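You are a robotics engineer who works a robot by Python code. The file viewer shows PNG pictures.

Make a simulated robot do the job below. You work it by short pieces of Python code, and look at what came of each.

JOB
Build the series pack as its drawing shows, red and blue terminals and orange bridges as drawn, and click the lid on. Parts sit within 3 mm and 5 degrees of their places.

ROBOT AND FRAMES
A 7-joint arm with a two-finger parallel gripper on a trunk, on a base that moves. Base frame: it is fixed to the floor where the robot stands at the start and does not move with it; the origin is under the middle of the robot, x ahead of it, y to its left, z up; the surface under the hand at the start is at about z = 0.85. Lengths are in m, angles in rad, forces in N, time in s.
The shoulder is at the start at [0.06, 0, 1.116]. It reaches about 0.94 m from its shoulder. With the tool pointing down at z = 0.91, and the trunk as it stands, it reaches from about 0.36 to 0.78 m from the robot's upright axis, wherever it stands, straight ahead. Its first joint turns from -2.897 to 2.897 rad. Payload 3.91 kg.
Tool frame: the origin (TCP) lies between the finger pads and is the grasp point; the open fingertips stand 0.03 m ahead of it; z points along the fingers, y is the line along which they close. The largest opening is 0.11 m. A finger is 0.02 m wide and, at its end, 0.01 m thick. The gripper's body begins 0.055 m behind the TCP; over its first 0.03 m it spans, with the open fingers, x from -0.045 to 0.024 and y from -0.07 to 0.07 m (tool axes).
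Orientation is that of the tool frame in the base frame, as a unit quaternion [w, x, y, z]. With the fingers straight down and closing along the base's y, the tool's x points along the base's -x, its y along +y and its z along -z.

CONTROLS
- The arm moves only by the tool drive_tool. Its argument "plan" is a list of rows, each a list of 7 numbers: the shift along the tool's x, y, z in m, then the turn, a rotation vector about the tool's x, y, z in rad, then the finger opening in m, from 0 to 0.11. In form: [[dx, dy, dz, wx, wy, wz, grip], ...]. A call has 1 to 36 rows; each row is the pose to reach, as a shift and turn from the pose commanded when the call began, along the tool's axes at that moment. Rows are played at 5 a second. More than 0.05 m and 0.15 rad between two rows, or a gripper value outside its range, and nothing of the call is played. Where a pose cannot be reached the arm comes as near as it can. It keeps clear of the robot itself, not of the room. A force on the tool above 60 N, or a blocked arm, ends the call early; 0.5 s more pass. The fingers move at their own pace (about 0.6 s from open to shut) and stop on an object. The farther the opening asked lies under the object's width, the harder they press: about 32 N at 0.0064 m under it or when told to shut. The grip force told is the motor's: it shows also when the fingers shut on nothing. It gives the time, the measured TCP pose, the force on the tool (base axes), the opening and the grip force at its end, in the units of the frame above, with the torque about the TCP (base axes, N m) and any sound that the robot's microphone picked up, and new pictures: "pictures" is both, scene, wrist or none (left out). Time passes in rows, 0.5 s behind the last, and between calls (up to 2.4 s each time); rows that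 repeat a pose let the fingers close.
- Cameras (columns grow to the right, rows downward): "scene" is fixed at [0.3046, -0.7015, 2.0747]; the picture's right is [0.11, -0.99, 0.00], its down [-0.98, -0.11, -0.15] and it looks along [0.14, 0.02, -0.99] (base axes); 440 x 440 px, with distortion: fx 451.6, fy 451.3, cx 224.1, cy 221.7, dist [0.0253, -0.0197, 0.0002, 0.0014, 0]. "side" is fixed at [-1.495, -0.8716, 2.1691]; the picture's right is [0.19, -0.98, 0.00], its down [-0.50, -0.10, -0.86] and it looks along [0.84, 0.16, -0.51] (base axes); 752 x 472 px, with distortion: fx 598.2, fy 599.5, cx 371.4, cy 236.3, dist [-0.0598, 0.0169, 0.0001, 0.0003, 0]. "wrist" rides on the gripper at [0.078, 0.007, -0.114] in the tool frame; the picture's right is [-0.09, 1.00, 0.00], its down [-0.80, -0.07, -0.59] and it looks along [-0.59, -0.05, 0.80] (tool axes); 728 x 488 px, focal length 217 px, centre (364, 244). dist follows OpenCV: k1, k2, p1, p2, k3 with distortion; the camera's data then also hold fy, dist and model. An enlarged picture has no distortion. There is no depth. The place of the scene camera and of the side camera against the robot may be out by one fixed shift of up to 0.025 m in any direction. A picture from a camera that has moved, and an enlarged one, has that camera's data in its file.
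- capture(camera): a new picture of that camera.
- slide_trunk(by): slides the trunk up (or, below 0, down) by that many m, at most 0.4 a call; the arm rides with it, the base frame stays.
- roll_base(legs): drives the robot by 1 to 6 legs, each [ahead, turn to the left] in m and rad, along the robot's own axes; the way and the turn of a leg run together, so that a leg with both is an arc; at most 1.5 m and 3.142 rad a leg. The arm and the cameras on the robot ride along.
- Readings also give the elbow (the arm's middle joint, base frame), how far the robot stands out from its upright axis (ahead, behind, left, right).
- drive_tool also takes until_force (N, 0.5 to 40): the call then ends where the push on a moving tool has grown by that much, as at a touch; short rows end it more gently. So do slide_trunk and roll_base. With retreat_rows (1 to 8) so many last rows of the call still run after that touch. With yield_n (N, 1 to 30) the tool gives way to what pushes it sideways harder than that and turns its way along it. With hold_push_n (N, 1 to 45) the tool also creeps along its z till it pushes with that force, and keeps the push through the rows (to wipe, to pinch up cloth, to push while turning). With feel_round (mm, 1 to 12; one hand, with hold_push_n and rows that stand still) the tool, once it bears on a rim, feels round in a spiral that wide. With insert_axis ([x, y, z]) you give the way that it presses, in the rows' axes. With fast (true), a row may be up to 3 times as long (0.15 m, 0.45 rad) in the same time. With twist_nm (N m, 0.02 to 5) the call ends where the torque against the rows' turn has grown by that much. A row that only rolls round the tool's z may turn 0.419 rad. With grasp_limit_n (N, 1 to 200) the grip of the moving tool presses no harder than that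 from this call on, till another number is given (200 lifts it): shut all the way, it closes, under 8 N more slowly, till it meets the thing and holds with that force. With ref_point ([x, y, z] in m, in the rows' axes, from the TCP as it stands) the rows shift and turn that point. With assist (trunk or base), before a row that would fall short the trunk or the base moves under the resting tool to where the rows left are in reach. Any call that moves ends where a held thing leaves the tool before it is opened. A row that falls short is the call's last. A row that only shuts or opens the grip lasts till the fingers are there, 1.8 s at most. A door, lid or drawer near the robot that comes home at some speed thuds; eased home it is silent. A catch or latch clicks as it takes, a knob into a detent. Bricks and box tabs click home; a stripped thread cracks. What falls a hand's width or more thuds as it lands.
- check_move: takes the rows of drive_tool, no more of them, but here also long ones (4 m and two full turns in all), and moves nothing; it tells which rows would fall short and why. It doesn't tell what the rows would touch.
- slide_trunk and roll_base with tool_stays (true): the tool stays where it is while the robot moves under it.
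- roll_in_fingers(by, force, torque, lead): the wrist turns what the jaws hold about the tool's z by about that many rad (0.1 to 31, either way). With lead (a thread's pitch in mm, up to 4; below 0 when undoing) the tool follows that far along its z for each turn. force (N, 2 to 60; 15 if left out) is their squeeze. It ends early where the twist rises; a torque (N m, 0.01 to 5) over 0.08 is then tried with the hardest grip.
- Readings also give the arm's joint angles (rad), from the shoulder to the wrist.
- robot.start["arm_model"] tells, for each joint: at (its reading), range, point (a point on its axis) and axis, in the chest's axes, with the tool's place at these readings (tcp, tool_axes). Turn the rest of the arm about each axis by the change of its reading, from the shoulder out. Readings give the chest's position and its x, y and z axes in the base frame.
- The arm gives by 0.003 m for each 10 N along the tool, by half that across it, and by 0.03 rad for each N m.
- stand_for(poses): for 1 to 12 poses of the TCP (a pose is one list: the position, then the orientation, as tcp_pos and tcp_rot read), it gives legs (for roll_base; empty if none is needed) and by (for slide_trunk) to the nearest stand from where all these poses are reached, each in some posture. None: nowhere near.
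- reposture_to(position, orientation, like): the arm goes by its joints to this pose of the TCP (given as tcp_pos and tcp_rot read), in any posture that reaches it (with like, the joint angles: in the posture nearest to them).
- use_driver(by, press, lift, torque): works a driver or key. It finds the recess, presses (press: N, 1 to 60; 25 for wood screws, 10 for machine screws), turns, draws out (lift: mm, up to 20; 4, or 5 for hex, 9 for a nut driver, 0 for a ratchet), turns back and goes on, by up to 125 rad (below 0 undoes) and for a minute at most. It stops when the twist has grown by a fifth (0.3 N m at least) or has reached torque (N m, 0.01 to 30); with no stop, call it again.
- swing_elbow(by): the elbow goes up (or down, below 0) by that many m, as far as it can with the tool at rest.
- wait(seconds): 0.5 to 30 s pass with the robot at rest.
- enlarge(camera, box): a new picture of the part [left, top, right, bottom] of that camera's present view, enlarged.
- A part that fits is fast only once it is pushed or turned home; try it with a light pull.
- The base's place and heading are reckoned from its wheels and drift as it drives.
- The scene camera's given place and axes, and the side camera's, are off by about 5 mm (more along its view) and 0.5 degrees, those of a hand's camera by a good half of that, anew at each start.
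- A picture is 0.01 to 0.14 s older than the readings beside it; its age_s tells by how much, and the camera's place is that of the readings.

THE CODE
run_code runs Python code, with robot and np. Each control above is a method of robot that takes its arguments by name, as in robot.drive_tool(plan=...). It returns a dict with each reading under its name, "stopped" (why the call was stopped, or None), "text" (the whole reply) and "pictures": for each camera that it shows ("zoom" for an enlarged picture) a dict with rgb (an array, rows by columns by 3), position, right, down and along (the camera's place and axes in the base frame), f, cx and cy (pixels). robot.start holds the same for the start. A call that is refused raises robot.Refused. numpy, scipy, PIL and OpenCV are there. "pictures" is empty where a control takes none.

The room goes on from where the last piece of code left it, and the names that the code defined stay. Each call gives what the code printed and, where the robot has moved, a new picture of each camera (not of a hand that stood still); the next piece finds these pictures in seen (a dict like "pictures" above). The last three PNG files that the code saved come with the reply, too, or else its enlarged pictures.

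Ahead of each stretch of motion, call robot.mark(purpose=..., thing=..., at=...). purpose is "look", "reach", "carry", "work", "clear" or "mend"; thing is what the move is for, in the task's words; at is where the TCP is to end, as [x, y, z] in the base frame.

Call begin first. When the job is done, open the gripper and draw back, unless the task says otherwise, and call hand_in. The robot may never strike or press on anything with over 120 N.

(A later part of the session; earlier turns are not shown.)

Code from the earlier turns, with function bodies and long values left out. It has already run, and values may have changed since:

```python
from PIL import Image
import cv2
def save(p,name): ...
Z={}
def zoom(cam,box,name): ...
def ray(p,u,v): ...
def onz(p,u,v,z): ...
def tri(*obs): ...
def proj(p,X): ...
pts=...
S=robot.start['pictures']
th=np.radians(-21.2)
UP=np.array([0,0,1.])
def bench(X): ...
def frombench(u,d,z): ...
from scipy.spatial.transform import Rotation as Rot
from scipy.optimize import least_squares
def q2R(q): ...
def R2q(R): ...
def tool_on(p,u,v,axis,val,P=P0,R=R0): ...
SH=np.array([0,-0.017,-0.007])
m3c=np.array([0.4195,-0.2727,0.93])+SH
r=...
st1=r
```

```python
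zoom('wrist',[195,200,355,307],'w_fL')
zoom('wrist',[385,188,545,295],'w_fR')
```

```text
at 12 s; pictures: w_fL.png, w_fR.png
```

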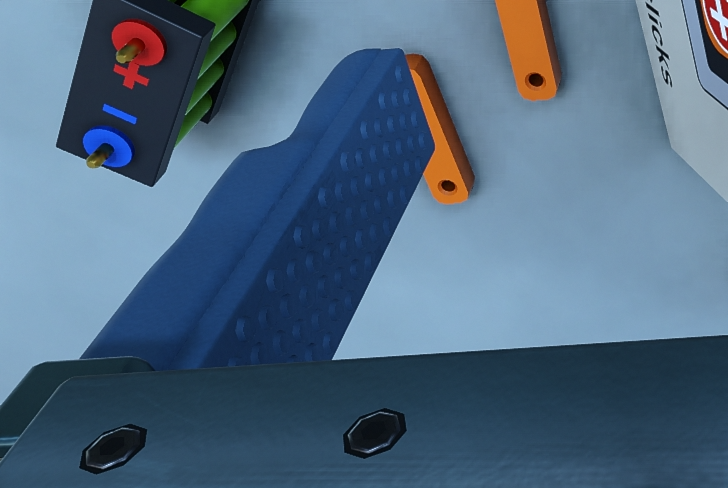

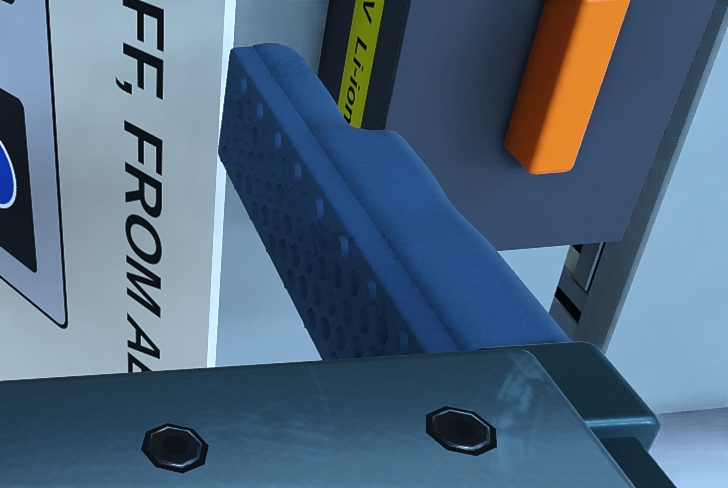

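```python
def camR(p):
    M=np.stack([p['right'],p['down'],p['along']],1);u,s,vt=np.linalg.svd(M);return u@vt
# nominal wrist extrinsic
Es=[]
def addE(rd,p):
    R=q2R(rd['tcp_rot']);Es.append((R.T@camR(p),R.T@(np.array(p['position'])-np.array(rd['tcp_pos']))))
addE(robot.start,S['wrist']);addE(st1,Z['w1_tray'])
def nomE():
    return Rot.from_matrix([e[0] for e in Es]).mean().as_matrix(),np.mean([e[1] for e in Es],0)
ER,Et=nomE();print(Es[0][1],Es[1][1],ER)
PR={};V={}
def par(n,v,s): PR[n]=(v,s);V[n]=v
def par6(n,st,sr,t0=(0,0,0)):
    for i,a in enumerate('xyz'):
        par(n+'.t'+a,t0[i],np.broadcast_to(st,3)[i]);par(n+'.r'+a,0,np.broadcast_to(sr,3)[i])
def rv(w):
    return cv2.Rodrigues(np.array(w,float))[0]
def get6(V,n): return rv([V[n+'.rx'],V[n+'.ry'],V[n+'.rz']]),np.array([V[n+'.tx'],V[n+'.ty'],V[n+'.tz']])
par6('scene',0.025,[0.008,0.008,0.03],SH);par6('side',0.04,[0.008,0.008,0.03],SH);par6('wr',0.003,0.005)
par6('st0',[0.03,0.03,0.0005],[0.001,0.001,0.04]);par6('st1',0.0004,0.001)
ST={}
for n in Z:
    ST[n]='scene' if n[0]=='t' else 'side' if n[0]=='s' else 'st0' if n in('w_m3','w_lid','w_fing') else 'st1'
CR={}
def toolpose(V,n):
    if n not in CR: CR[n]=camR(Z[n])
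    R=CR[n]@ER.T;P=np.array(Z[n]['position'])-R@Et;dR,dt=get6(V,ST[n]);return dR@R,P+dt
def campose(V,n):
    if n not in CR: CR[n]=camR(Z[n])
    if ST[n] in('scene','side'):
        dR,dt=get6(V,ST[n]);return dR@CR[n],np.array(Z[n]['position'])+dt
    R,P=toolpose(V,n);dR,dt=get6(V,'wr');return R@dR@ER,P+R@(Et+dt)
def cam(n):
    R,P=campose(V,n);p=dict(Z[n]);p.update(position=P,right=R[:,0],down=R[:,1],along=R[:,2]);return p
par('z0',0.85,0.005)
for n,v,s in [('mL',.0475,.002),('mW',.0215,.002),('mH',.07,.003),('mp',.032,.001),('mD',.074,.003),('mP',.087,.003),('bH',.014,.003),('sx',.1115,.002),('sy',.045,.002),('sh',.006,.002),('lL',.0985,.003),('lW',.063,.003),('lH',.08,.004),('fw',.009,.001),('fz',.03,.0005),('fy',.0552,.0005),('gx',.02,.004),('gz',-.063,.005),('g1',.045,.01),('g2',.025,.01)]: par(n,v,s)
def obj(n,X,yaw): par(n+'.x',X[0],0.1);par(n+'.y',X[1],0.1);par(n+'.a',yaw,1)
obj('m1',(0.427,-0.837),-1.08);obj('m2',(0.712,-0.605),1.68);obj('m3',(0.42,-0.29),-0.2);obj('b1',(0.504,-0.687),-0.45);obj('b2',(0.533,-0.773),-0.37);obj('tr',(0.301,-0.761),th-np.pi/2);obj('lid',(0.66,-0.33),-0.41)
def val(V,e):
    if isinstance(e,str): return -V[e[1:]] if e[0]=='-' else V[e]
    if callable(e): return e(V)
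    return e
def F(o,a,b,h):
    def f(V,C=None):
        A,B,H=val(V,a),val(V,b),val(V,h);c,s=np.cos(V[o+'.a']),np.sin(V[o+'.a'])
        return np.array([V[o+'.x']+c*A-s*B,V[o+'.y']+s*A+c*B,V['z0']+V.get(o+'.z',0)+H])
    return f
def T(n,a,b,h):
    def f(V,C=None):
        R,P=toolpose(V,n);return P+R@np.array([val(V,a),val(V,b),val(V,h)])
    return f
OB=[]
def ob(n,u,v,f,s=1.5): OB.append((n,np.array([u,v],float),f,s))
def rp(m):return F(m,'-mp',0,'mP')
def bp(m):return F(m,'mp',0,'mP')
def rd(m):return F(m,'-mp',0,'mD')
def bd(m):return F(m,'mp',0,'mD')
def tc(m,a,b,h='mH'):return F(m,'mL' if a>0 else '-mL','mW' if b>0 else '-mW',h)
feat={'m1 red pin':rp('m1'),'m1 blue pin':bp('m1'),'m1 red disc':rd('m1'),'m1 blue disc':bd('m1'),'m1 top c1':tc('m1',-1,1),'m1 top c2':tc('m1',-1,-1),'m1 top c3':tc('m1',1,-1),'m1 top c4':tc('m1',1,1),'m1 bot c2':tc('m1',-1,-1,0),
'b1 h near':F('b1','-mp',0,'bH'),'b1 h far':F('b1','mp',0,'bH'),'b2 h near':F('b2','-mp',0,'bH'),'b2 h far':F('b2','mp',0,'bH'),
'tray screw FL':F('tr','-sx','-sy','sh'),'tray screw BL':F('tr','-sx','sy','sh'),'tray screw BR':F('tr','sx','sy','sh'),'tray screw FR':F('tr','sx','-sy','sh'),
'm3 red pin':rp('m3'),'m3 blue pin':bp('m3'),'m2 red pin':rp('m2'),'lid top FL':F('lid','-lL','lW','lH'),'lid top BL':F('lid','lL','lW','lH')}
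for k,f in feat.items():
    for n,u,v in pts[k]: ob(n,u,v,f)
for a in [('t_m3',160,286,rd('m3')),('t_m3',212,145.5,bd('m3')),('t_m3',103,306,tc('m3',-1,1)),('t_m3',182,98,tc('m3',1,1)),('t_m3',276,128,tc('m3',1,-1)),('t_m3',198,337,tc('m3',-1,-1)),('t_m3',252,352,tc('m3',-1,-1,0)),('t_m3',325,153,tc('m3',1,-1,0)),
('t_m2',295.5,197.5,rd('m2')),('t_m2',151.5,189.5,bd('m2')),('t_m2',149,179,bp('m2')),('t_m2',121,144,tc('m2',1,-1)),('t_m2',334,156,tc('m2',-1,-1)),('t_m2',330,249,tc('m2',-1,1)),('t_m2',114,237,tc('m2',1,1)),('t_m2',331,299,tc('m2',-1,1,0)),
('t_lid',385,116,F('lid','lL','-lW','lH')),('t_lid',210,398,F('lid','-lL','-lW','lH')),('t_lid',247,427,F('lid','-lL','-lW',0)),('t_lid',411,163,F('lid','lL','-lW',0)),
('w_m3',53,63,tc('m3',-1,-1)),('w_m3',240,86,tc('m3',-1,1)),('w_m3',460,457,tc('m3',1,1)),('w_m3',302,440,tc('m3',1,-1)),('w_m3',502,63,tc('m3',-1,1,0)),('w_m3',654,385,tc('m3',1,1,0)),
('w_lid',592,175,F('lid','-lL','lW','lH')),('w_lid',302,110,F('lid','-lL','-lW','lH')),('w_lid',419,378,F('lid','lL','-lW','lH')),('w_lid',443,34,F('lid','-lL','-lW',0)),('w_lid',686,95,F('lid','-lL','lW',0)),('w_lid',24,350,tc('m2',-1,1)),('w_lid',337,301,tc('m2',1,-1,0)),
('w1_tray',541,111,feat['tray screw FL']),('w1_tray',619,332,feat['tray screw BL']),
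('w1_m1',144,232,rp('m1')),('w1_m1',110,356,bp('m1')),('w1_m1',163,214,rd('m1')),('w1_m1',127,338,bd('m1')),('w1_m1',115,149,tc('m1',-1,-1)),('w1_m1',238,208,tc('m1',-1,1)),('w1_m1',181,384,tc('m1',1,1)),('w1_m1',66,336,tc('m1',1,-1)),('w1_m1',211,72,tc('m1',-1,-1,0)),('w1_m1',319,127,tc('m1',-1,1,0)),
('w1_m1',600.5,119,feat['b1 h near']),('w1_m1',634.5,258,feat['b1 h far']),('w1_m1',531,384,feat['b2 h far']),
('w1_m3',438,346,bp('m3')),('w1_m3',410,349,bd('m3')),('w1_m3',485,390,tc('m3',1,1)),('w1_m3',317,449,tc('m3',1,-1)),('w1_m3',218,450,tc('m3',1,-1,0)),('w1_m3',204,52,tc('m3',-1,-1,0)),
('w1_lid',248,107,F('lid','-lL','-lW','lH')),('w1_lid',580,71,F('lid','-lL','lW','lH')),('w1_lid',171,65,F('lid','-lL','-lW',0)),('w1_lid',451,33,F('lid','-lL','lW',0)),('w_fR',622,239,F('lid','lL','lW','lH')),
('w_fL',403,49,T('w_fL','fw','-fy','fz')),('w_fL',435,147,T('w_fL','-fw','-fy','fz')),('w_fR',231,49,T('w_fR','fw','fy','fz')),('w_fR',218,151,T('w_fR','-fw','fy','fz')),
('w_fL',113.5,448.5,T('w_fL','gx','-g1','gz')),('w_fL',374.5,433,T('w_fL','gx','-g2','gz')),('w_fR',174.5,447.5,T('w_fR','gx','g2','gz')),('w_fR',461,431,T('w_fR','gx','g1','gz')),
('s1_hand',289.5,243,T('w_fR','gx','g1','gz')),('s1_hand',317.5,252,T('w_fR','gx','g2','gz')),('s1_hand',386,273,T('w_fR','gx','-g2','gz')),('s1_hand',414.5,281.5,T('w_fR','gx','-g1','gz')),
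]: ob(*a)
EX=[]
def solve(show=3.0):
    names=list(PR);mu=np.array([PR[n][0] for n in names]);sg=np.array([PR[n][1] for n in names])
    def res(x):
        W=dict(zip(names,mu+x*sg));C={n:campose(W,n) for n in {o[0] for o in OB}};out=[]
        for n,uv,f,s in OB:
            R,P=C[n];X=R.T@(f(W)-P);p=Z[n];out+= [(p['cx']+p['f']*X[0]/X[2]-uv[0])/s,(p['cy']+p['f']*X[1]/X[2]-uv[1])/s]
        for e in EX: out+=list(np.atleast_1d(e(W)))
        return np.concatenate([out,x])
    s=least_squares(res,(np.array([V[n] for n in names])-mu)/sg,max_nfev=15,method='trf')
    V.update(zip(names,mu+s.x*sg));global SD
    SD=dict(zip(names,np.sqrt(np.diag(np.linalg.inv(s.jac.T@s.jac)))*sg))
    e=s.fun[:2*len(OB)].reshape(-1,2);print('rms',np.sqrt((e**2).mean()))
    for i,(o,ee) in enumerate(zip(OB,e)):
        if np.linalg.norm(ee)>show/1.5: print(' off',i,o[0],o[1],ee*o[3])
def rep(*pre):
    for p in pre: print(' '.join(f"{n}={V[n]:.4f}({SD.get(n,0):.4f})" for n in V if n==p or n.startswith(p+'.')))
solve();rep('wr','scene','side','st0','st1','m1','m2','m3','b1','b2','tr','lid');print({n:round(V[n],4) for n in V if '.' not in n})
```

```text
[ 0.0793  0.0056 -0.114 ] [ 0.0776  0.0071 -0.1142] [[-0.0884 -0.8001 -0.5933]
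 [ 0.9961 -0.0711 -0.0526]
 [-0.0001 -0.5956  0.8033]]
rms 0.43580608435749657
 off 17 s_br [412. 399.] [-1.8794  2.3403]
wr.tx=0.0001(0.0007) wr.rx=-0.0027(0.0010) wr.ty=0.0034(0.0002) wr.ry=0.0037(0.0015) wr.tz=0.0012(0.0012) wr.rz=-0.0027(0.0016)
scene.tx=0.0126(0.0036) scene.rx=-0.0045(0.0034) scene.ty=-0.0068(0.0044) scene.ry=-0.0001(0.0030) scene.tz=-0.0086(0.0054) scene.rz=0.0113(0.0020)
side.tx=0.0253(0.0124) side.rx=-0.0040(0.0014) side.ty=-0.0255(0.0058) side.ry=-0.0007(0.0021) side.tz=-0.0139(0.0074) side.rz=0.0124(0.0025)
st0.tx=0.0047(0.0015) st0.rx=0.0006(0.0009) st0.ty=0.0049(0.0042) st0.ry=0.0005(0.0009) st0.tz=-0.0003(0.0005) st0.rz=0.0098(0.0020)
st1.tx=-0.0000(0.0004) st1.rx=-0.0006(0.0009) st1.ty=-0.0000(0.0004) st1.ry=-0.0002(0.0009) st1.tz=0.0002(0.0004) st1.rz=-0.0000(0.0010)
m1.x=0.4410(0.0010) m1.y=-0.8291(0.0023) m1.a=-1.0711(0.0033)
m2.x=0.7209(0.0022) m2.y=-0.5949(0.0012) m2.a=1.6350(0.0055)
m3.x=0.4275(0.0009) m3.y=-0.2836(0.0015) m3.a=-0.1885(0.0030)
b1.x=0.5158(0.0012) b1.y=-0.6789(0.0015) b1.a=-0.4307(0.0088)
b2.x=0.5456(0.0014) b2.y=-0.7638(0.0020) b2.a=-0.3506(0.0101)
tr.x=0.3142(0.0011) tr.y=-0.7546(0.0019) tr.a=-1.9303(0.0032)
lid.x=0.6684(0.0020) lid.y=-0.3187(0.0013) lid.a=-0.3947(0.0027)
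{'z0': np.float64(0.8507), 'mL': np.float64(0.0474), 'mW': np.float64(0.0216), 'mH': np.float64(0.0714), 'mp': np.float64(0.0318), 'mD': np.float64(0.0749), 'mP': np.float64(0.0881), 'bH': np.float64(0.0146), 'sx': np.float64(0.1113), 'sy': np.float64(0.0449), 'sh': np.float64(0.0075), 'lL': np.float64(0.0987), 'lW': np.float64(0.0611), 'lH': np.float64(0.0789), 'fw': np.float64(0.0093), 'fz': np.float64(0.03), 'fy': np.float64(0.0552), 'gx': np.float64(0.0228), 'gz': np.float64(-0.0629), 'g1': np.float64(0.0455), 'g2': np.float64(0.025)}
at 12 s; pictures: none, as the robot has not moved
```

```python
th=V['tr.a']+np.pi/2; D=np.array([np.cos(th),np.sin(th),0]); U=np.array([np.sin(th),-np.cos(th),0])
def loc(o,X):
    c,s=np.cos(V[o+'.a']),np.sin(V[o+'.a']);d=np.array(X)-[V[o+'.x'],V[o+'.y'],V['z0']+V.get(o+'.z',0)];return np.array([c*d[0]+s*d[1],-s*d[0]+c*d[1],d[2]])
def T3(*o): return tri(*[(cam(n),u,v) for n,u,v in o])
for k,o in {'ledge FR':[('s_tray',519,350),('w1_tray',25,154),('t_tray',312,381)],'ledge FL':[('s_tray',109,204),('w1_tray',499,67),('t_tray',39,238)],'rim BL':[('s_tray',247,62),('w1_tray',579,376),('t_tray',128,79)],'rim BR':[('s_tray',630,193),('w1_tray',207,431),('t_tray',389,215)],
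 'div1 top FR':[('s_tray',276,220),('w1_tray',316,145)],'div1 top FL':[('s_tray',249,211),('w1_tray',351,140)],'div2 top FR':[('s_tray',407,267),('w1_tray',174,170)],'div2 top FL':[('s_tray',379,257),('w1_tray',208,165)]}.items():
    X,e=T3(*o);print(k,loc('tr',X),e)
for h in (0.004,0.006,0.008):
    print(h,[loc('tr',onz(cam('s_tray'),*uv,V['z0']+h))[:2] for uv in [(255,121),(378,164),(509,209)]],[loc('tr',onz(cam('w1_tray'),*uv,V['z0']+h))[:2] for uv in [(487,360),(367,378),(251,397)]])
BO={}
for k,o in {'TL':[('t_base',142,64),('s_board',234,189)],'TR':[('t_edge',99,86),('s_board',441,41)],'BR':[('t_edge',346,322),('s_board',544,264)],'BL':[('t_base',350,130),('s_board',358,437)]}.items():
    BO[k]=T3(*o)[0];print(k,bench(BO[k]))
for o in ['m1','m2','m3','b1','b2','tr','lid']: print(o,bench(F(o,0,0,0)(V)),np.degrees(V[o+'.a']-th))
print('tcp',bench(st1['tcp_pos']),'chest',bench(st1['chest position']))
zoom('scene',[187,243,261,317],'t_trL');zoom('scene',[222,263,296,337],'t_trR')
zoom('scene',[130,95,240,205],'t_edge2');ST.update(t_trL='scene',t_trR='scene',t_edge2='scene')
```

```text
ledge FR [ 0.1006 -0.0612  0.0233] [0.0014, 0.002, 0.0017]
ledge FL [-0.1017 -0.0608  0.0171] [0.0018, 0.0027, 0.002]
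rim BL [-0.0951  0.0565  0.0304] [0.0007, 0.001, 0.0007]
rim BR [0.0961 0.0562 0.0307] [0.0005, 0.0007, 0.001]
div1 top FR [-0.0247 -0.0466  0.0315] [0.0001, 0.0001]
div1 top FL [-0.0388 -0.0459  0.0302] [0.0002, 0.0002]
div2 top FR [ 0.0391 -0.0466  0.0314] [0.0001, 0.0001]
div2 top FL [ 0.0249 -0.0461  0.0305] [0.0004, 0.0004]
0.004 [array([-0.0865,  0.0498]), array([-0.0232,  0.0499]), array([0.0422, 0.0506])] [array([-0.0396,  0.0488]), array([0.0242, 0.0485]), array([0.0878, 0.0489])]
0.006 [array([-0.0852,  0.0473]), array([-0.022 ,  0.0474]), array([0.0433, 0.048 ])] [array([-0.0407,  0.0485]), array([0.0228, 0.0481]), array([0.0861, 0.0486])]
0.008 [array([-0.0839,  0.0447]), array([-0.0208,  0.0448]), array([0.0445, 0.0454])] [array([-0.0418,  0.0481]), array([0.0214, 0.0478]), array([0.0845, 0.0482])]
TL [0.2465 0.3921 1.1119]
TR [0.247  0.8088 1.114 ]
BR [0.3965 0.8112 0.8502]
BL [0.3978 0.3927 0.8519]
m1 [0.621  0.7045 0.8507] -40.77430379207759
m2 [0.3032 0.8841 0.8507] 114.27468675890196
m3 [0.1151 0.5    0.8507] 9.798133428181444
b1 [0.4541 0.7217 0.8507] -4.08094549031507
b2 [0.523  0.7794 0.8507] 0.5090422268016237
tr [0.5958 0.5596 0.8507] -90.0
lid [0.0632 0.7378 0.8507] -2.017830410188831
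tcp [0.3186 0.6007 1.1964] chest [0.4221 0.1325 1.1604]
at 12 s; pictures: t_trL.png, t_trR.png, t_edge2.png
```

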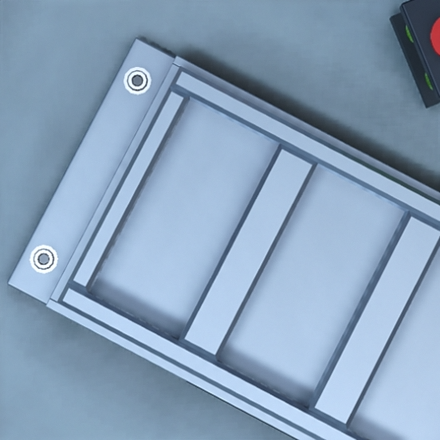

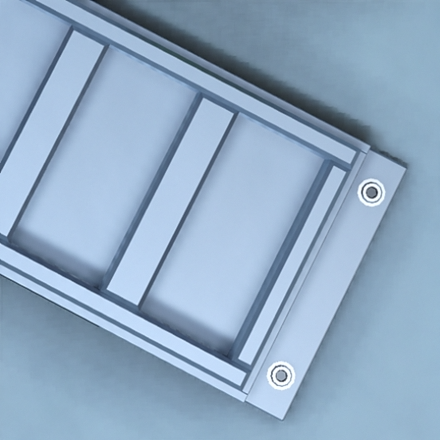

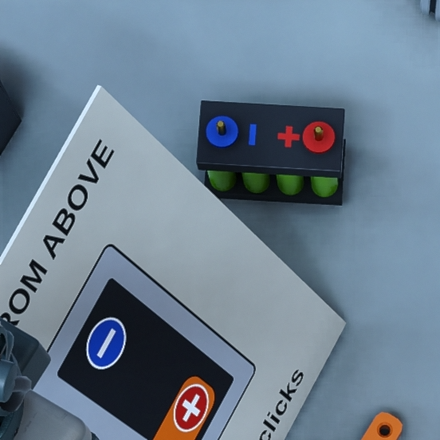

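```python
from scipy.spatial.transform import Slerp
RD=np.diag([-1.,1,-1])
def Ryaw(a): return rv([0,0,a])@RD
last=st1
def now(): return np.array(last['tcp_pos']),q2R(last['tcp_rot'])
def yawof(R): return np.arctan2(-R[1,0],-R[0,0])
def path(wps,P=None,R=None,g=None,vmax=0.04,wmax=0.13,blend=0.06,acc=0.012,vend=0.004):
    """wps: list of (pos, R or None, grip or None); rounded corners, smooth speed"""
    if P is None: P,R=now()
    if g is None: g=GRIP
    Ps=[P]+[np.array(w[0],float) for w in wps];dense=[P];key=[0]
    for i in range(1,len(Ps)):
        if i<len(Ps)-1:
            a,b=Ps[i-1]-Ps[i],Ps[i+1]-Ps[i];la,lb=np.linalg.norm(a),np.linalg.norm(b)
            A=Ps[i]+a/la*min(blend,la*.5);B=Ps[i]+b/lb*min(blend,lb*.5)
            dense+=list(np.linspace(dense[-1],A,101)[1:]);t=np.linspace(0,1,61)[1:,None]
            key.append(len(dense)+29);dense+=list((1-t)**2*A+2*t*(1-t)*Ps[i]+t*t*B)
        else: dense+=list(np.linspace(dense[-1],Ps[i],101)[1:]);key.append(len(dense)-1)
    dense=np.array(dense);s=np.r_[0,np.cumsum(np.linalg.norm(np.diff(dense,axis=0),axis=1)+1e-8)]
    rk=[(0,R)]+[(s[key[i+1]],w[1]) for i,w in enumerate(wps) if w[1] is not None]
    if rk[-1][0]<s[-1]: rk.append((s[-1],rk[-1][1]))
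    sl=Slerp([k[0] for k in rk],Rot.from_matrix([k[1] for k in rk]))
    gk=[(0,g)]+[(s[key[i+1]],w[2]) for i,w in enumerate(wps) if w[2] is not None]
    rr=sl(s);w=np.r_[(rr[:-1].inv()*rr[1:]).magnitude()/np.diff(s),0]
    v=np.minimum(vmax,wmax/np.maximum(w,1e-6));v[0]=min(v[0],0.005);v[-1]=min(vend,v[-2])
    for i in range(1,len(s)): v[i]=min(v[i],np.sqrt(v[i-1]**2+2*acc*(s[i]-s[i-1])))
    for i in range(len(s)-2,-1,-1): v[i]=min(v[i],np.sqrt(v[i+1]**2+2*acc*(s[i+1]-s[i])))
    t=np.r_[0,np.cumsum(np.diff(s)/((v[1:]+v[:-1])/2))];n=int(np.ceil(t[-1]))
    ss=np.minimum(np.interp(np.arange(1,n+1)*t[-1]/n,t,s),s[-1])
    return [(np.array([np.interp(x,s,dense[:,k]) for k in range(3)]),sl(x).as_matrix(),float(np.interp(x,[k[0] for k in gk],[k[1] for k in gk]))) for x in ss]
def rows(poses,P=None,R=None):
    if P is None: P,R=now()
    return [[*map(float,R.T@(p-P)),*map(float,Rot.from_matrix(R.T@r).as_rotvec()),float(g)] for p,r,g in poses]
def status(r):
    P,R=np.array(r['tcp_pos']),q2R(r['tcp_rot'])
    print('t',r['t'],'stopped',r['stopped'],'| bench',bench(P),'yaw',round(np.degrees(yawof(R)-th),2),'z-axis',bench(R[:,2]),'| F',bench(np.array(r['contact_force'])),'M',bench(np.array(r['moment'])),'gap',r['finger_gap'],r['finger_force'],'\n  q',r['joint angles'],'elbow',bench(r['elbow']),'chest z',r['chest position'][2])
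    known=('t:','tcp_','contact_force','moment','finger_','joint','elbow','trunk','robot x','stands','chest')
    for l in r['text'].split('\n'):
        if not l.startswith(known): print('  >>',l)
def drive(poses,**k):
    global last,GRIP
    last=robot.drive_tool(plan=rows(poses),**k);GRIP=poses[-1][2];status(last);print('  aim err',bench(np.array(last['tcp_pos'])-poses[-1][0]));return last
def mark(p,t,at): robot.mark(purpose=p,thing=t,at=[float(x) for x in at])
GRIP=0.11
HG=0.070
g3=F('m3',0,0,HG)(V);R3=Ryaw(V['m3.a'])
pl=path([(np.r_[g3[:2],1.2],R3,0.075),(g3+0.06*UP,None,None)],blend=0.07)
for p in pl: print(bench(p[0]),round(p[2],3))
c=robot.check_move(plan=rows(pl));print(c['text'])
g2=F('m2',-0.01,0,HG)(V);print(robot.check_move(plan=rows([(g2+0.25*UP-0.1*D,Ryaw(V['m2.a']-np.pi),0.07),(g2+0.06*UP,Ryaw(V['m2.a']-np.pi),0.07),(g2,Ryaw(V['m2.a']-np.pi),0.07)]))['text'])
```

```text
[0.3097 0.5963 1.1966] 0.108
[0.2914 0.5872 1.1969] 0.105
[0.2636 0.5735 1.1974] 0.1
[0.2301 0.5569 1.198 ] 0.094
[0.1965 0.5403 1.1986] 0.088
[0.1629 0.5237 1.198 ] 0.082
[0.1324 0.5085 1.1839] 0.075
[0.1168 0.5008 1.1514] 0.075
[0.1151 0.5    1.1141] 0.075
[0.1151 0.5    1.0766] 0.075
[0.1151 0.5    1.0394] 0.075
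[0.1151 0.5    1.0093] 0.075
[0.1151 0.5    0.9898] 0.075
[0.1151 0.5    0.9807] 0.075
every row is in reach
every row is in reach
at 12 s; pictures: scene, wrist, side
```

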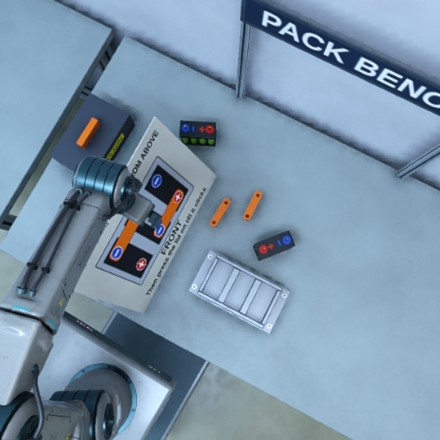

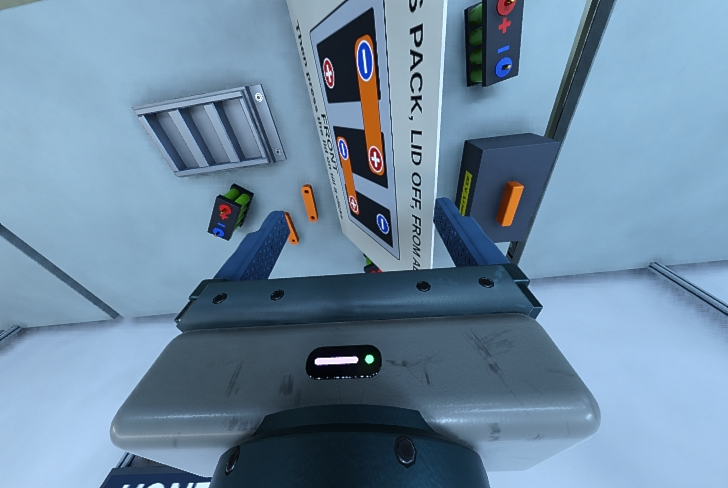

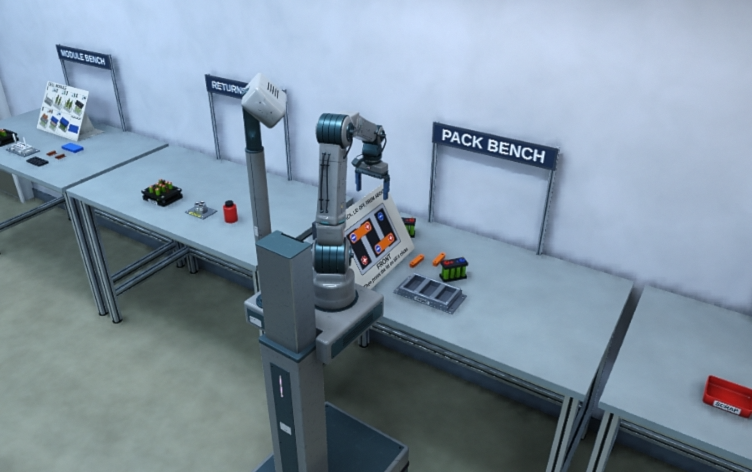

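```python
mark('reach','battery module left of the drawing',g3)
drive(pl)
NS=[1]
def station():
    NS[0]+=1;n='st%d'%NS[0];par6(n,0.0005,0.0015);return n
def wz(box,name,st):
    zoom('wrist',box,name);ST[name]=st
st=station();wz([290,110,440,211],'w2_m3',st);addE(last,Z['w2_m3'])
def show(n,fs):
    for k,f in fs.items(): print(k,proj(cam(n),f(V))[0].round(1))
def modf(m): return {'rp':rp(m),'bp':bp(m),'rd':rd(m),'bd':bd(m),'t--':tc(m,-1,-1),'t-+':tc(m,-1,1),'t++':tc(m,1,1),'t+-':tc(m,1,-1),'b--':tc(m,-1,-1,0),'b-+':tc(m,-1,1,0),'b++':tc(m,1,1,0),'b+-':tc(m,1,-1,0)}
show('w2_m3',modf('m3'))
```

```text
t 14.9 stopped None | bench [0.1119 0.5007 0.9798] yaw 9.46 z-axis [-0.0019 -0.0005 -1.    ] | F [0.0232 0.2224 0.1   ] M [-0.0258  0.0117  0.02  ] gap 0.0747 0.0 
  q [-0.857, 0.538, -0.012, 2.073, 0.017, 0.531, 0.609] elbow [0.2626 0.352  1.467 ] chest z 1.1604
  aim err [-0.0032  0.0007 -0.0009]
rp [296.6 283. ]
bp [341.  640.6]
rd [300.3 256.5]
bd [341.7 600.1]
t-- [144.5 155.8]
t-+ [434.1 126.8]
t++ [456.9 646.7]
t+- [243.4 662.8]
b-- [200.8  81.6]
b-+ [412.1  59.8]
b++ [434.6 481.6]
b+- [266.9 495.5]
at 15 s; pictures: scene, wrist, side, w2_m3.png
```

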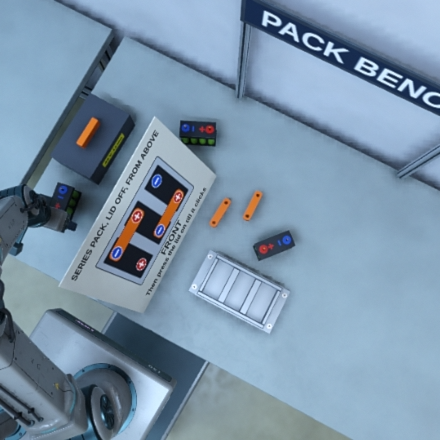

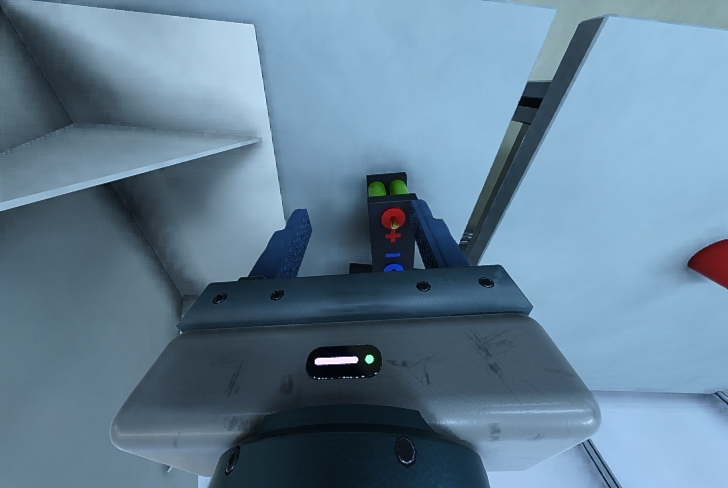

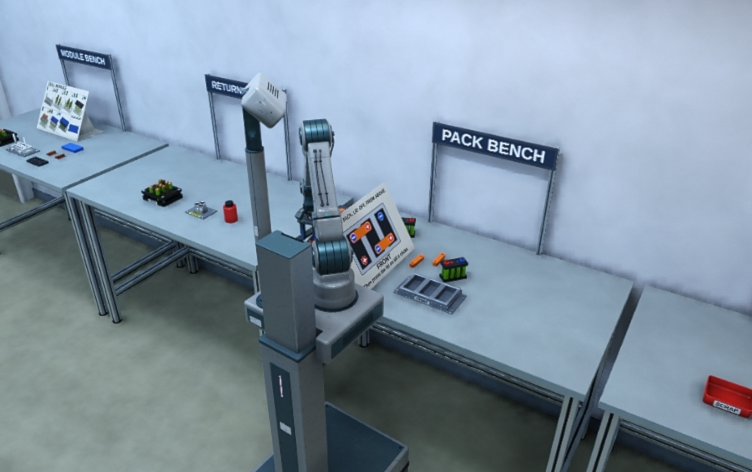

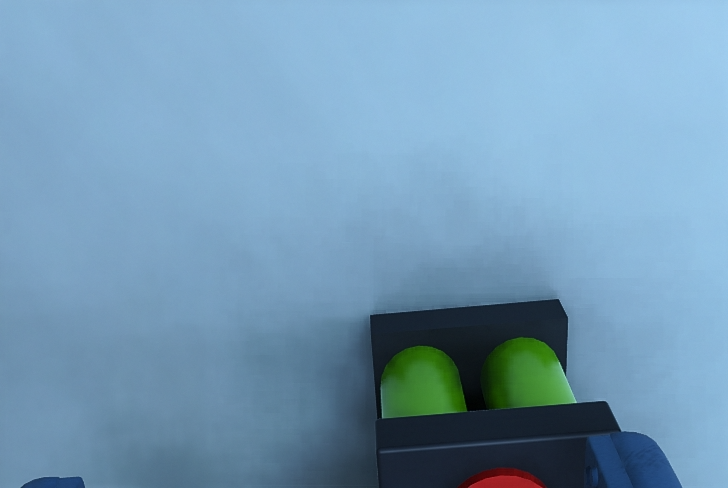

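```python
wz([310,165,470,272],'w2_m3',st)
zoom('scene',[30,165,104,239],'t2_m3');ST['t2_m3']='scene'
a=cv2.absdiff(seen['scene']['rgb'],S['scene']['rgb']);Image.fromarray(cv2.resize(np.clip(a.astype(int)*3,0,255).astype('uint8'),None,fx=2,fy=2)).save('diff.png')
```

```text
at 15 s; pictures: w2_m3.png, t2_m3.png, diff.png
```

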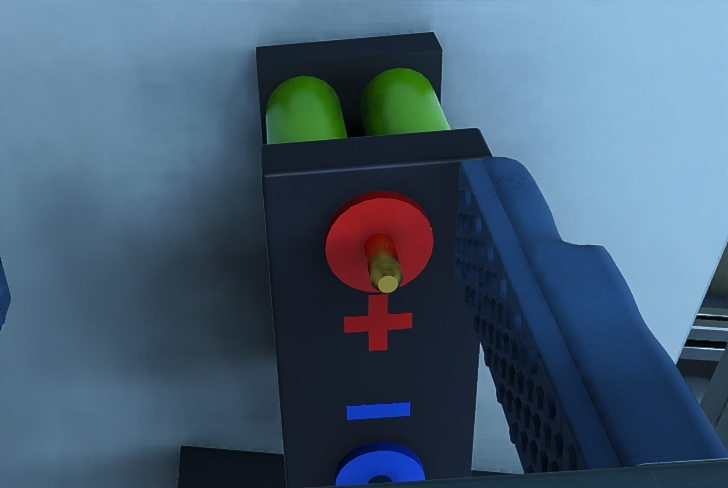

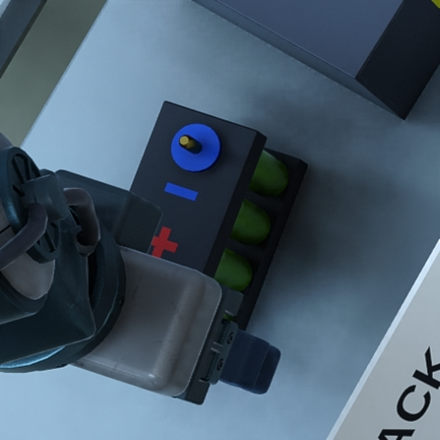

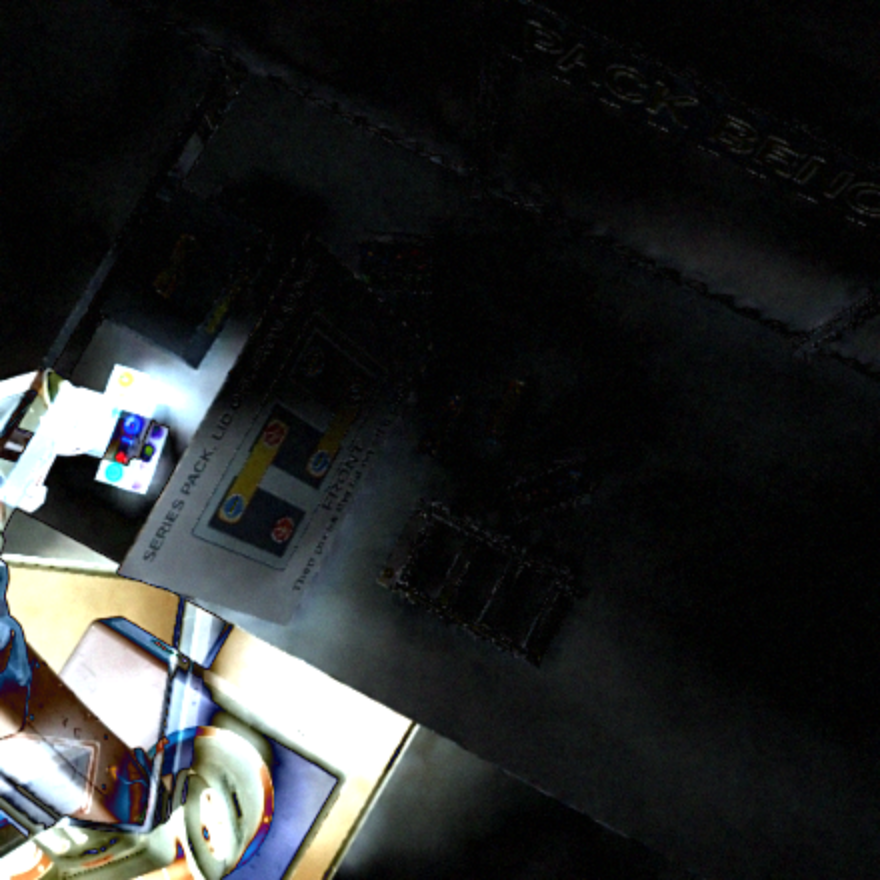

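```python
obj('m3b',(0.48,-0.275),-0.2);m='m3b';CR.pop('w2_m3',None)
for a in [('w2_m3',387.5,284.5,rp(m)),('w2_m3',379.5,245,rd(m)),('w2_m3',263,176,tc(m,-1,-1)),('w2_m3',256,47,tc(m,-1,-1,0)),('w2_m3',433,32,tc(m,-1,1,0)),('w2_m3',182,446,F('lid','-lL','-lW',0)),
('t2_m3',184,140.5,bp(m)),('t2_m3',195,147,bd(m)),('t2_m3',164,100,tc(m,1,1)),('t2_m3',258,130,tc(m,1,-1)),('t2_m3',308,162,tc(m,1,-1,0)),('t2_m3',405,119,F('lid','-lL','-lW',0)),('t2_m3',355,81,F('lid','-lL','-lW','lH'))]: ob(*a)
solve();rep('wr','st2','m3b','tr','z0','mH');print(bench(F(m,0,0,0)(V)),np.degrees(V[m+'.a']-th))
```

```text
rms 0.4608259708275977
 off 17 s_br [412. 399.] [-1.8583  2.4131]
wr.tx=0.0004(0.0006) wr.rx=-0.0028(0.0009) wr.ty=0.0034(0.0002) wr.ry=0.0037(0.0014) wr.tz=0.0007(0.0011) wr.rz=-0.0030(0.0015)
st2.tx=0.0002(0.0004) st2.rx=-0.0004(0.0014) st2.ty=-0.0002(0.0005) st2.ry=-0.0009(0.0014) st2.tz=0.0001(0.0005) st2.rz=-0.0001(0.0015)
m3b.x=0.4857(0.0009) m3b.y=-0.2635(0.0006) m3b.a=-0.1884(0.0058)
tr.x=0.3131(0.0010) tr.y=-0.7572(0.0012) tr.a=-1.9299(0.0031)
z0=0.8465(0.0016)
mH=0.0722(0.0003)
[0.0758 0.5474 0.8465] 9.805320569677797
at 15 s; pictures: none, as the robot has not moved
```

```python
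g3=F(m,0,0,HG)(V);R3=Ryaw(V[m+'.a'])
mark('reach','battery module left of the drawing',g3)
pl=path([(np.r_[g3[:2],0.98],R3,0.075),(g3,None,None)],blend=0.02,vmax=0.025)
drive(pl)
st=station();wz([280,120,450,234],'w3_m3',st);addE(last,Z['w3_m3']);show('w3_m3',modf(m))
```

```text
t 16.6 stopped None | bench [0.0788 0.5469 0.9164] yaw 9.93 z-axis [ 0.0005 -0.0019 -1.    ] | F [-1.0768  0.0226  0.2   ] M [ 0.0445 -0.0046 -0.01  ] gap 0.0747 0.1 
  q [-0.853, 0.766, -0.03, 1.864, 0.047, 0.511, 0.562] elbow [0.2151 0.3951 1.4083] chest z 1.16
  aim err [ 0.0031 -0.0005 -0.0001]
rp [323.6 382.6]
bp [367.2 761.6]
rd [326.6 331.8]
bd [366.2 696.2]
t-- [128.8 208.8]
t-+ [501.4 177.5]
t++ [496.3 737.4]
t+- [250.8 751.6]
b-- [207.3  84.7]
b-+ [449.5  63. ]
b++ [458.9 505. ]
b+- [277.7 517.5]
at 17 s; pictures: scene, wrist, side, w3_m3.png
```

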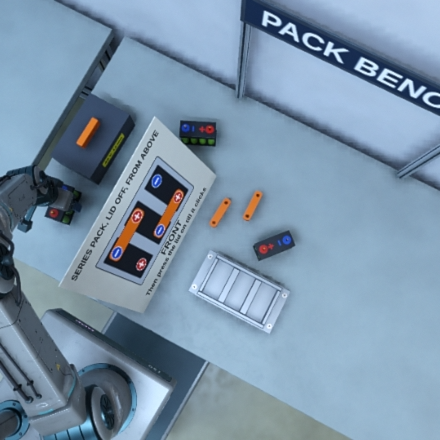

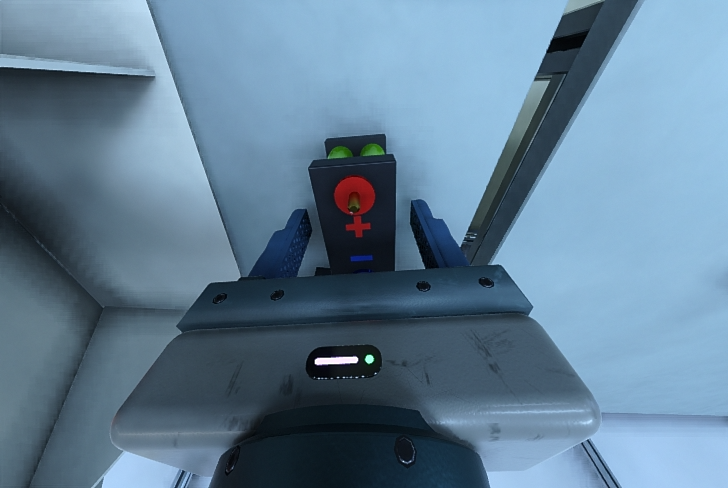

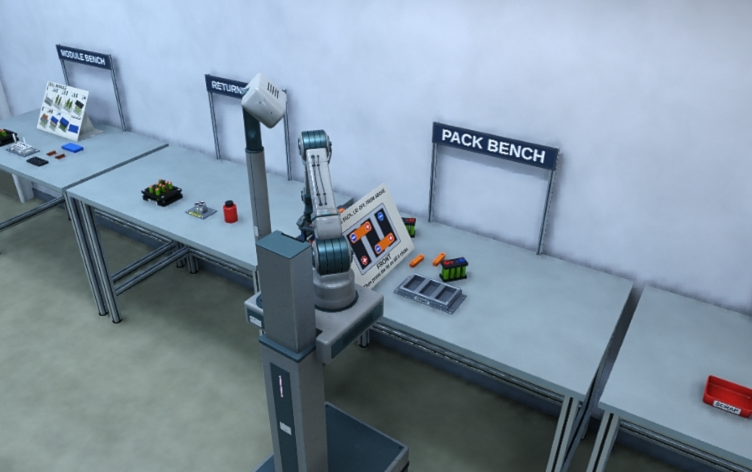

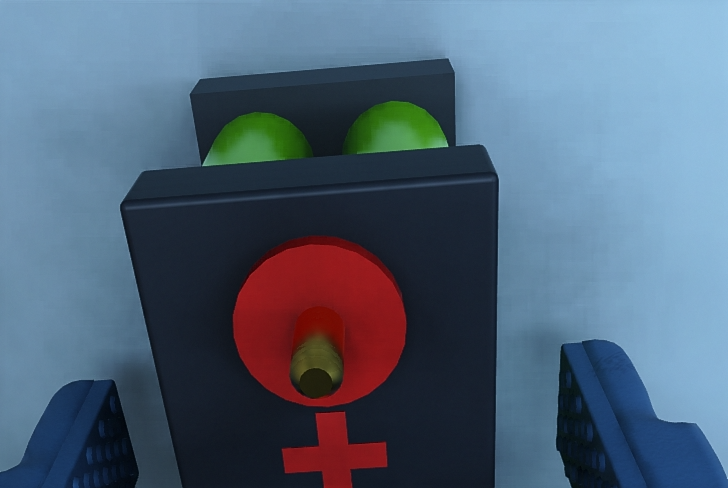

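```python
for a in [('w3_m3',315.5,382,rp(m)),('w3_m3',320,331,rd(m),3),('w3_m3',121,207,tc(m,-1,-1)),('w3_m3',499,175,tc(m,-1,1)),('w3_m3',200,79,tc(m,-1,-1,0)),('w3_m3',448,58,tc(m,-1,1,0))]: ob(*a)
for s_ in ('st1','st2','st3'):
    for a in 'xyz': PR[s_+'.t'+a]=(0,0.0007);PR[s_+'.r'+a]=(0,0.002)
def station():
    NS[0]+=1;n='st%d'%NS[0];par6(n,0.0007,0.002);return n
solve();rep('wr','st2','st3','m3b','tr','z0','mH','mW','mL');print(bench(F(m,0,0,0)(V)),np.degrees(V[m+'.a']-th))
Rt,Pt=toolpose(V,'w3_m3');print('module top centre in tool',Rt.T@(F(m,0,0,'mH')(V)-Pt));print([e[1] for e in Es])
print([Rot.from_matrix(e[0]@ER.T).as_rotvec() for e in Es])
```

```text
rms 0.47237835042206416
wr.tx=0.0005(0.0006) wr.rx=-0.0029(0.0010) wr.ty=0.0034(0.0002) wr.ry=0.0028(0.0014) wr.tz=0.0009(0.0011) wr.rz=-0.0031(0.0015)
st2.tx=0.0001(0.0005) st2.rx=-0.0006(0.0017) st2.ty=-0.0005(0.0005) st2.ry=-0.0010(0.0018) st2.tz=0.0003(0.0006) st2.rz=-0.0004(0.0019)
st3.tx=0.0004(0.0005) st3.rx=-0.0004(0.0016) st3.ty=0.0001(0.0005) st3.ry=-0.0018(0.0017) st3.tz=-0.0003(0.0006) st3.rz=0.0002(0.0019)
m3b.x=0.4849(0.0008) m3b.y=-0.2639(0.0005) m3b.a=-0.1900(0.0040)
tr.x=0.3132(0.0012) tr.y=-0.7564(0.0014) tr.a=-1.9291(0.0034)
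z0=0.8481(0.0015)
mH=0.0719(0.0003)
mW=0.0218(0.0001)
mL=0.0478(0.0002)
[0.0764 0.5468 0.8481] 9.709971485990861
module top centre in tool [ 0.0002  0.0011 -0.0048]
[array([ 0.0793,  0.0056, -0.114 ]), array([ 0.0776,  0.0071, -0.1142]), array([ 0.0787,  0.0058, -0.1127]), array([ 0.0783,  0.007 , -0.1132])]
[array([ 0.0005, -0.002 , -0.0005]), array([-0.0005,  0.002 ,  0.0005]), array([-0.0003,  0.0021, -0.0015]), array([-0.0027,  0.0009, -0.0029])]
at 17 s; pictures: none, as the robot has not moved
```

```python
# track the commanded pose
Pm,Rm=np.array(last['tcp_pos']),q2R(last['tcp_rot'])
CMD=[(Pm+Pt)/2,Rot.from_matrix([Rm,Rt]).mean().as_matrix()]
def now(): return CMD[0].copy(),CMD[1].copy()
def meas(): return np.array(last['tcp_pos']),q2R(last['tcp_rot'])
def drive(poses,gain=0.25,**k):
    global last,GRIP
    last=robot.drive_tool(plan=rows(poses),**k);GRIP=poses[-1][2];status(last)
    Pm,Rm=meas();P,R=poses[-1][0],poses[-1][1];w=Rot.from_matrix(Rm@R.T).as_rotvec()
    print('  aim err',bench(Pm-P),bench(w))
    if last['stopped'] is not None or 'hold_push_n' in k or 'yield_n' in k or np.linalg.norm(Pm-P)>0.008: CMD[:]=[Pm,Rm];print('  (commanded pose taken from the reading)')
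    else: CMD[:]=[P+gain*(Pm-P),rv(gain*w)@R]
    return last
P,R=now();Pg=P+R@[0,0.0011,-0.002]
drive([(Pg,R,0.06),(Pg,R,0.03)])
st=station();wz([280,120,450,234],'w4_m3',st)
```

```text
t 18.0 stopped None | bench [0.0761 0.5459 0.9187] yaw 9.93 z-axis [ 0.0005 -0.0019 -1.    ] | F [-1.6617 -0.4109  1.    ] M [-0.0094 -0.0035  0.    ] gap 0.0437 31.7 
  q [-0.855, 0.761, -0.03, 1.864, 0.045, 0.518, 0.562] elbow [0.2181 0.3965 1.4094] chest z 1.1607
  aim err [-0.0009 -0.001   0.0009] [-0.0002 -0.0014 -0.0015]
at 18 s; pictures: scene, wrist, side, w4_m3.png
```

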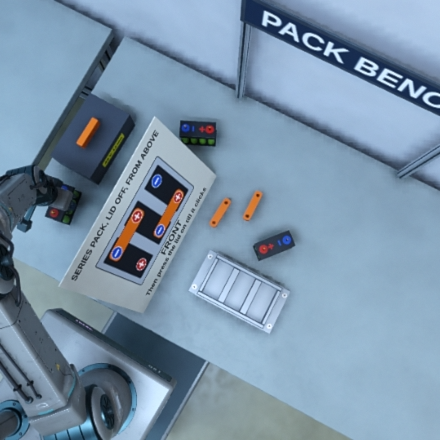

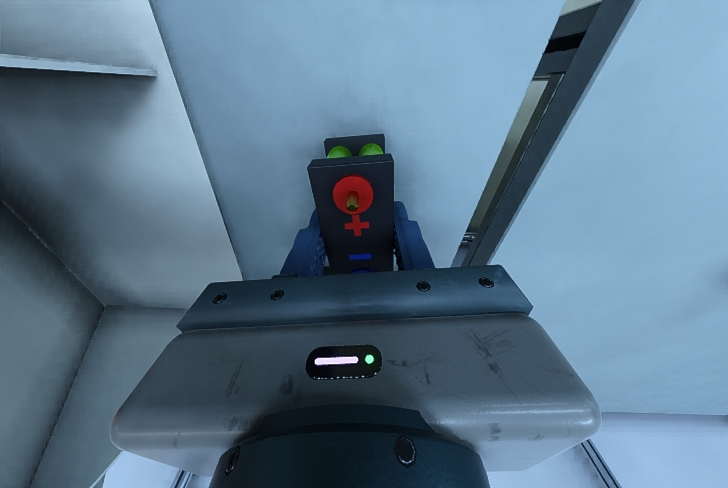

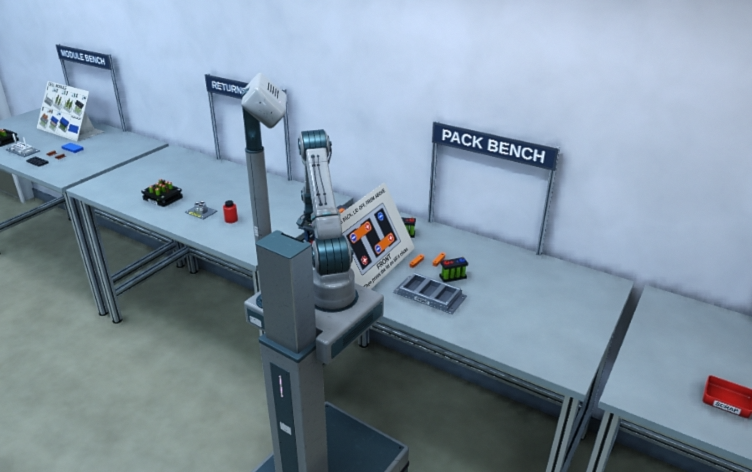

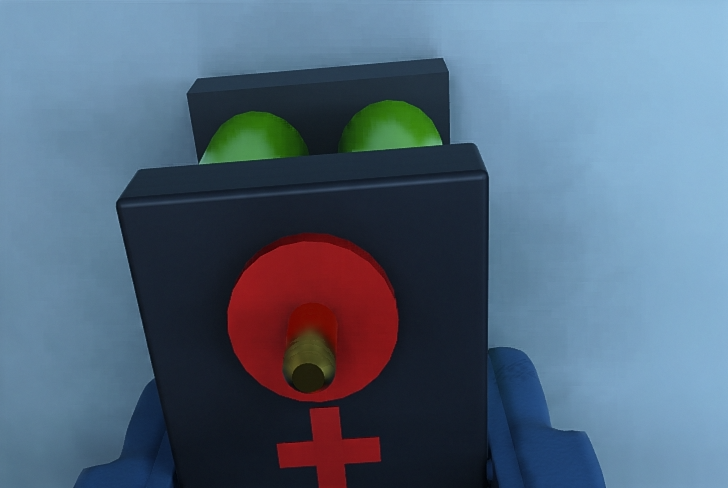

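```python
P,R=now();RT=Ryaw(V['tr.a']+np.pi/2)
tg=F('tr',-0.064,0,0.006+0.069)(V)
mark('carry','battery module to the left pocket of the tray',tg)
pl=path([(np.r_[P[:2],1.24],R,None),(np.r_[tg[:2],1.24],RT,None),(tg+0.037*UP,None,None)],blend=0.11)
print(len(pl));c=robot.check_move(plan=rows(pl));print(c['text'])
if 'every row' in c['text']:
    drive(pl)
    st=station();wz([280,105,450,219],'w5_a',st);wz([150,105,330,226],'w5_b',st)
    zoom('side',[385,255,475,315],'s5');ST['s5']='side'
```

```text
28
every row is in reach
t 24.0 stopped None | bench [0.5328 0.5577 0.9652] yaw 0.45 z-axis [ 0.0043 -0.0012 -1.    ] | F [ 0.5855 -0.4209 -4.9   ] M [-0.0082 -0.0351  0.04  ] gap 0.0437 31.8 
  q [-0.075, 0.517, -0.351, 2.26, 0.415, 0.424, -0.677] elbow [0.436  0.4145 1.4732] chest z 1.1607
  aim err [-0.0011 -0.0015  0.0051] [-0.0012 -0.0043  0.0067]
at 24 s; pictures: scene, wrist, side, w5_a.png, w5_b.png, s5.png
```

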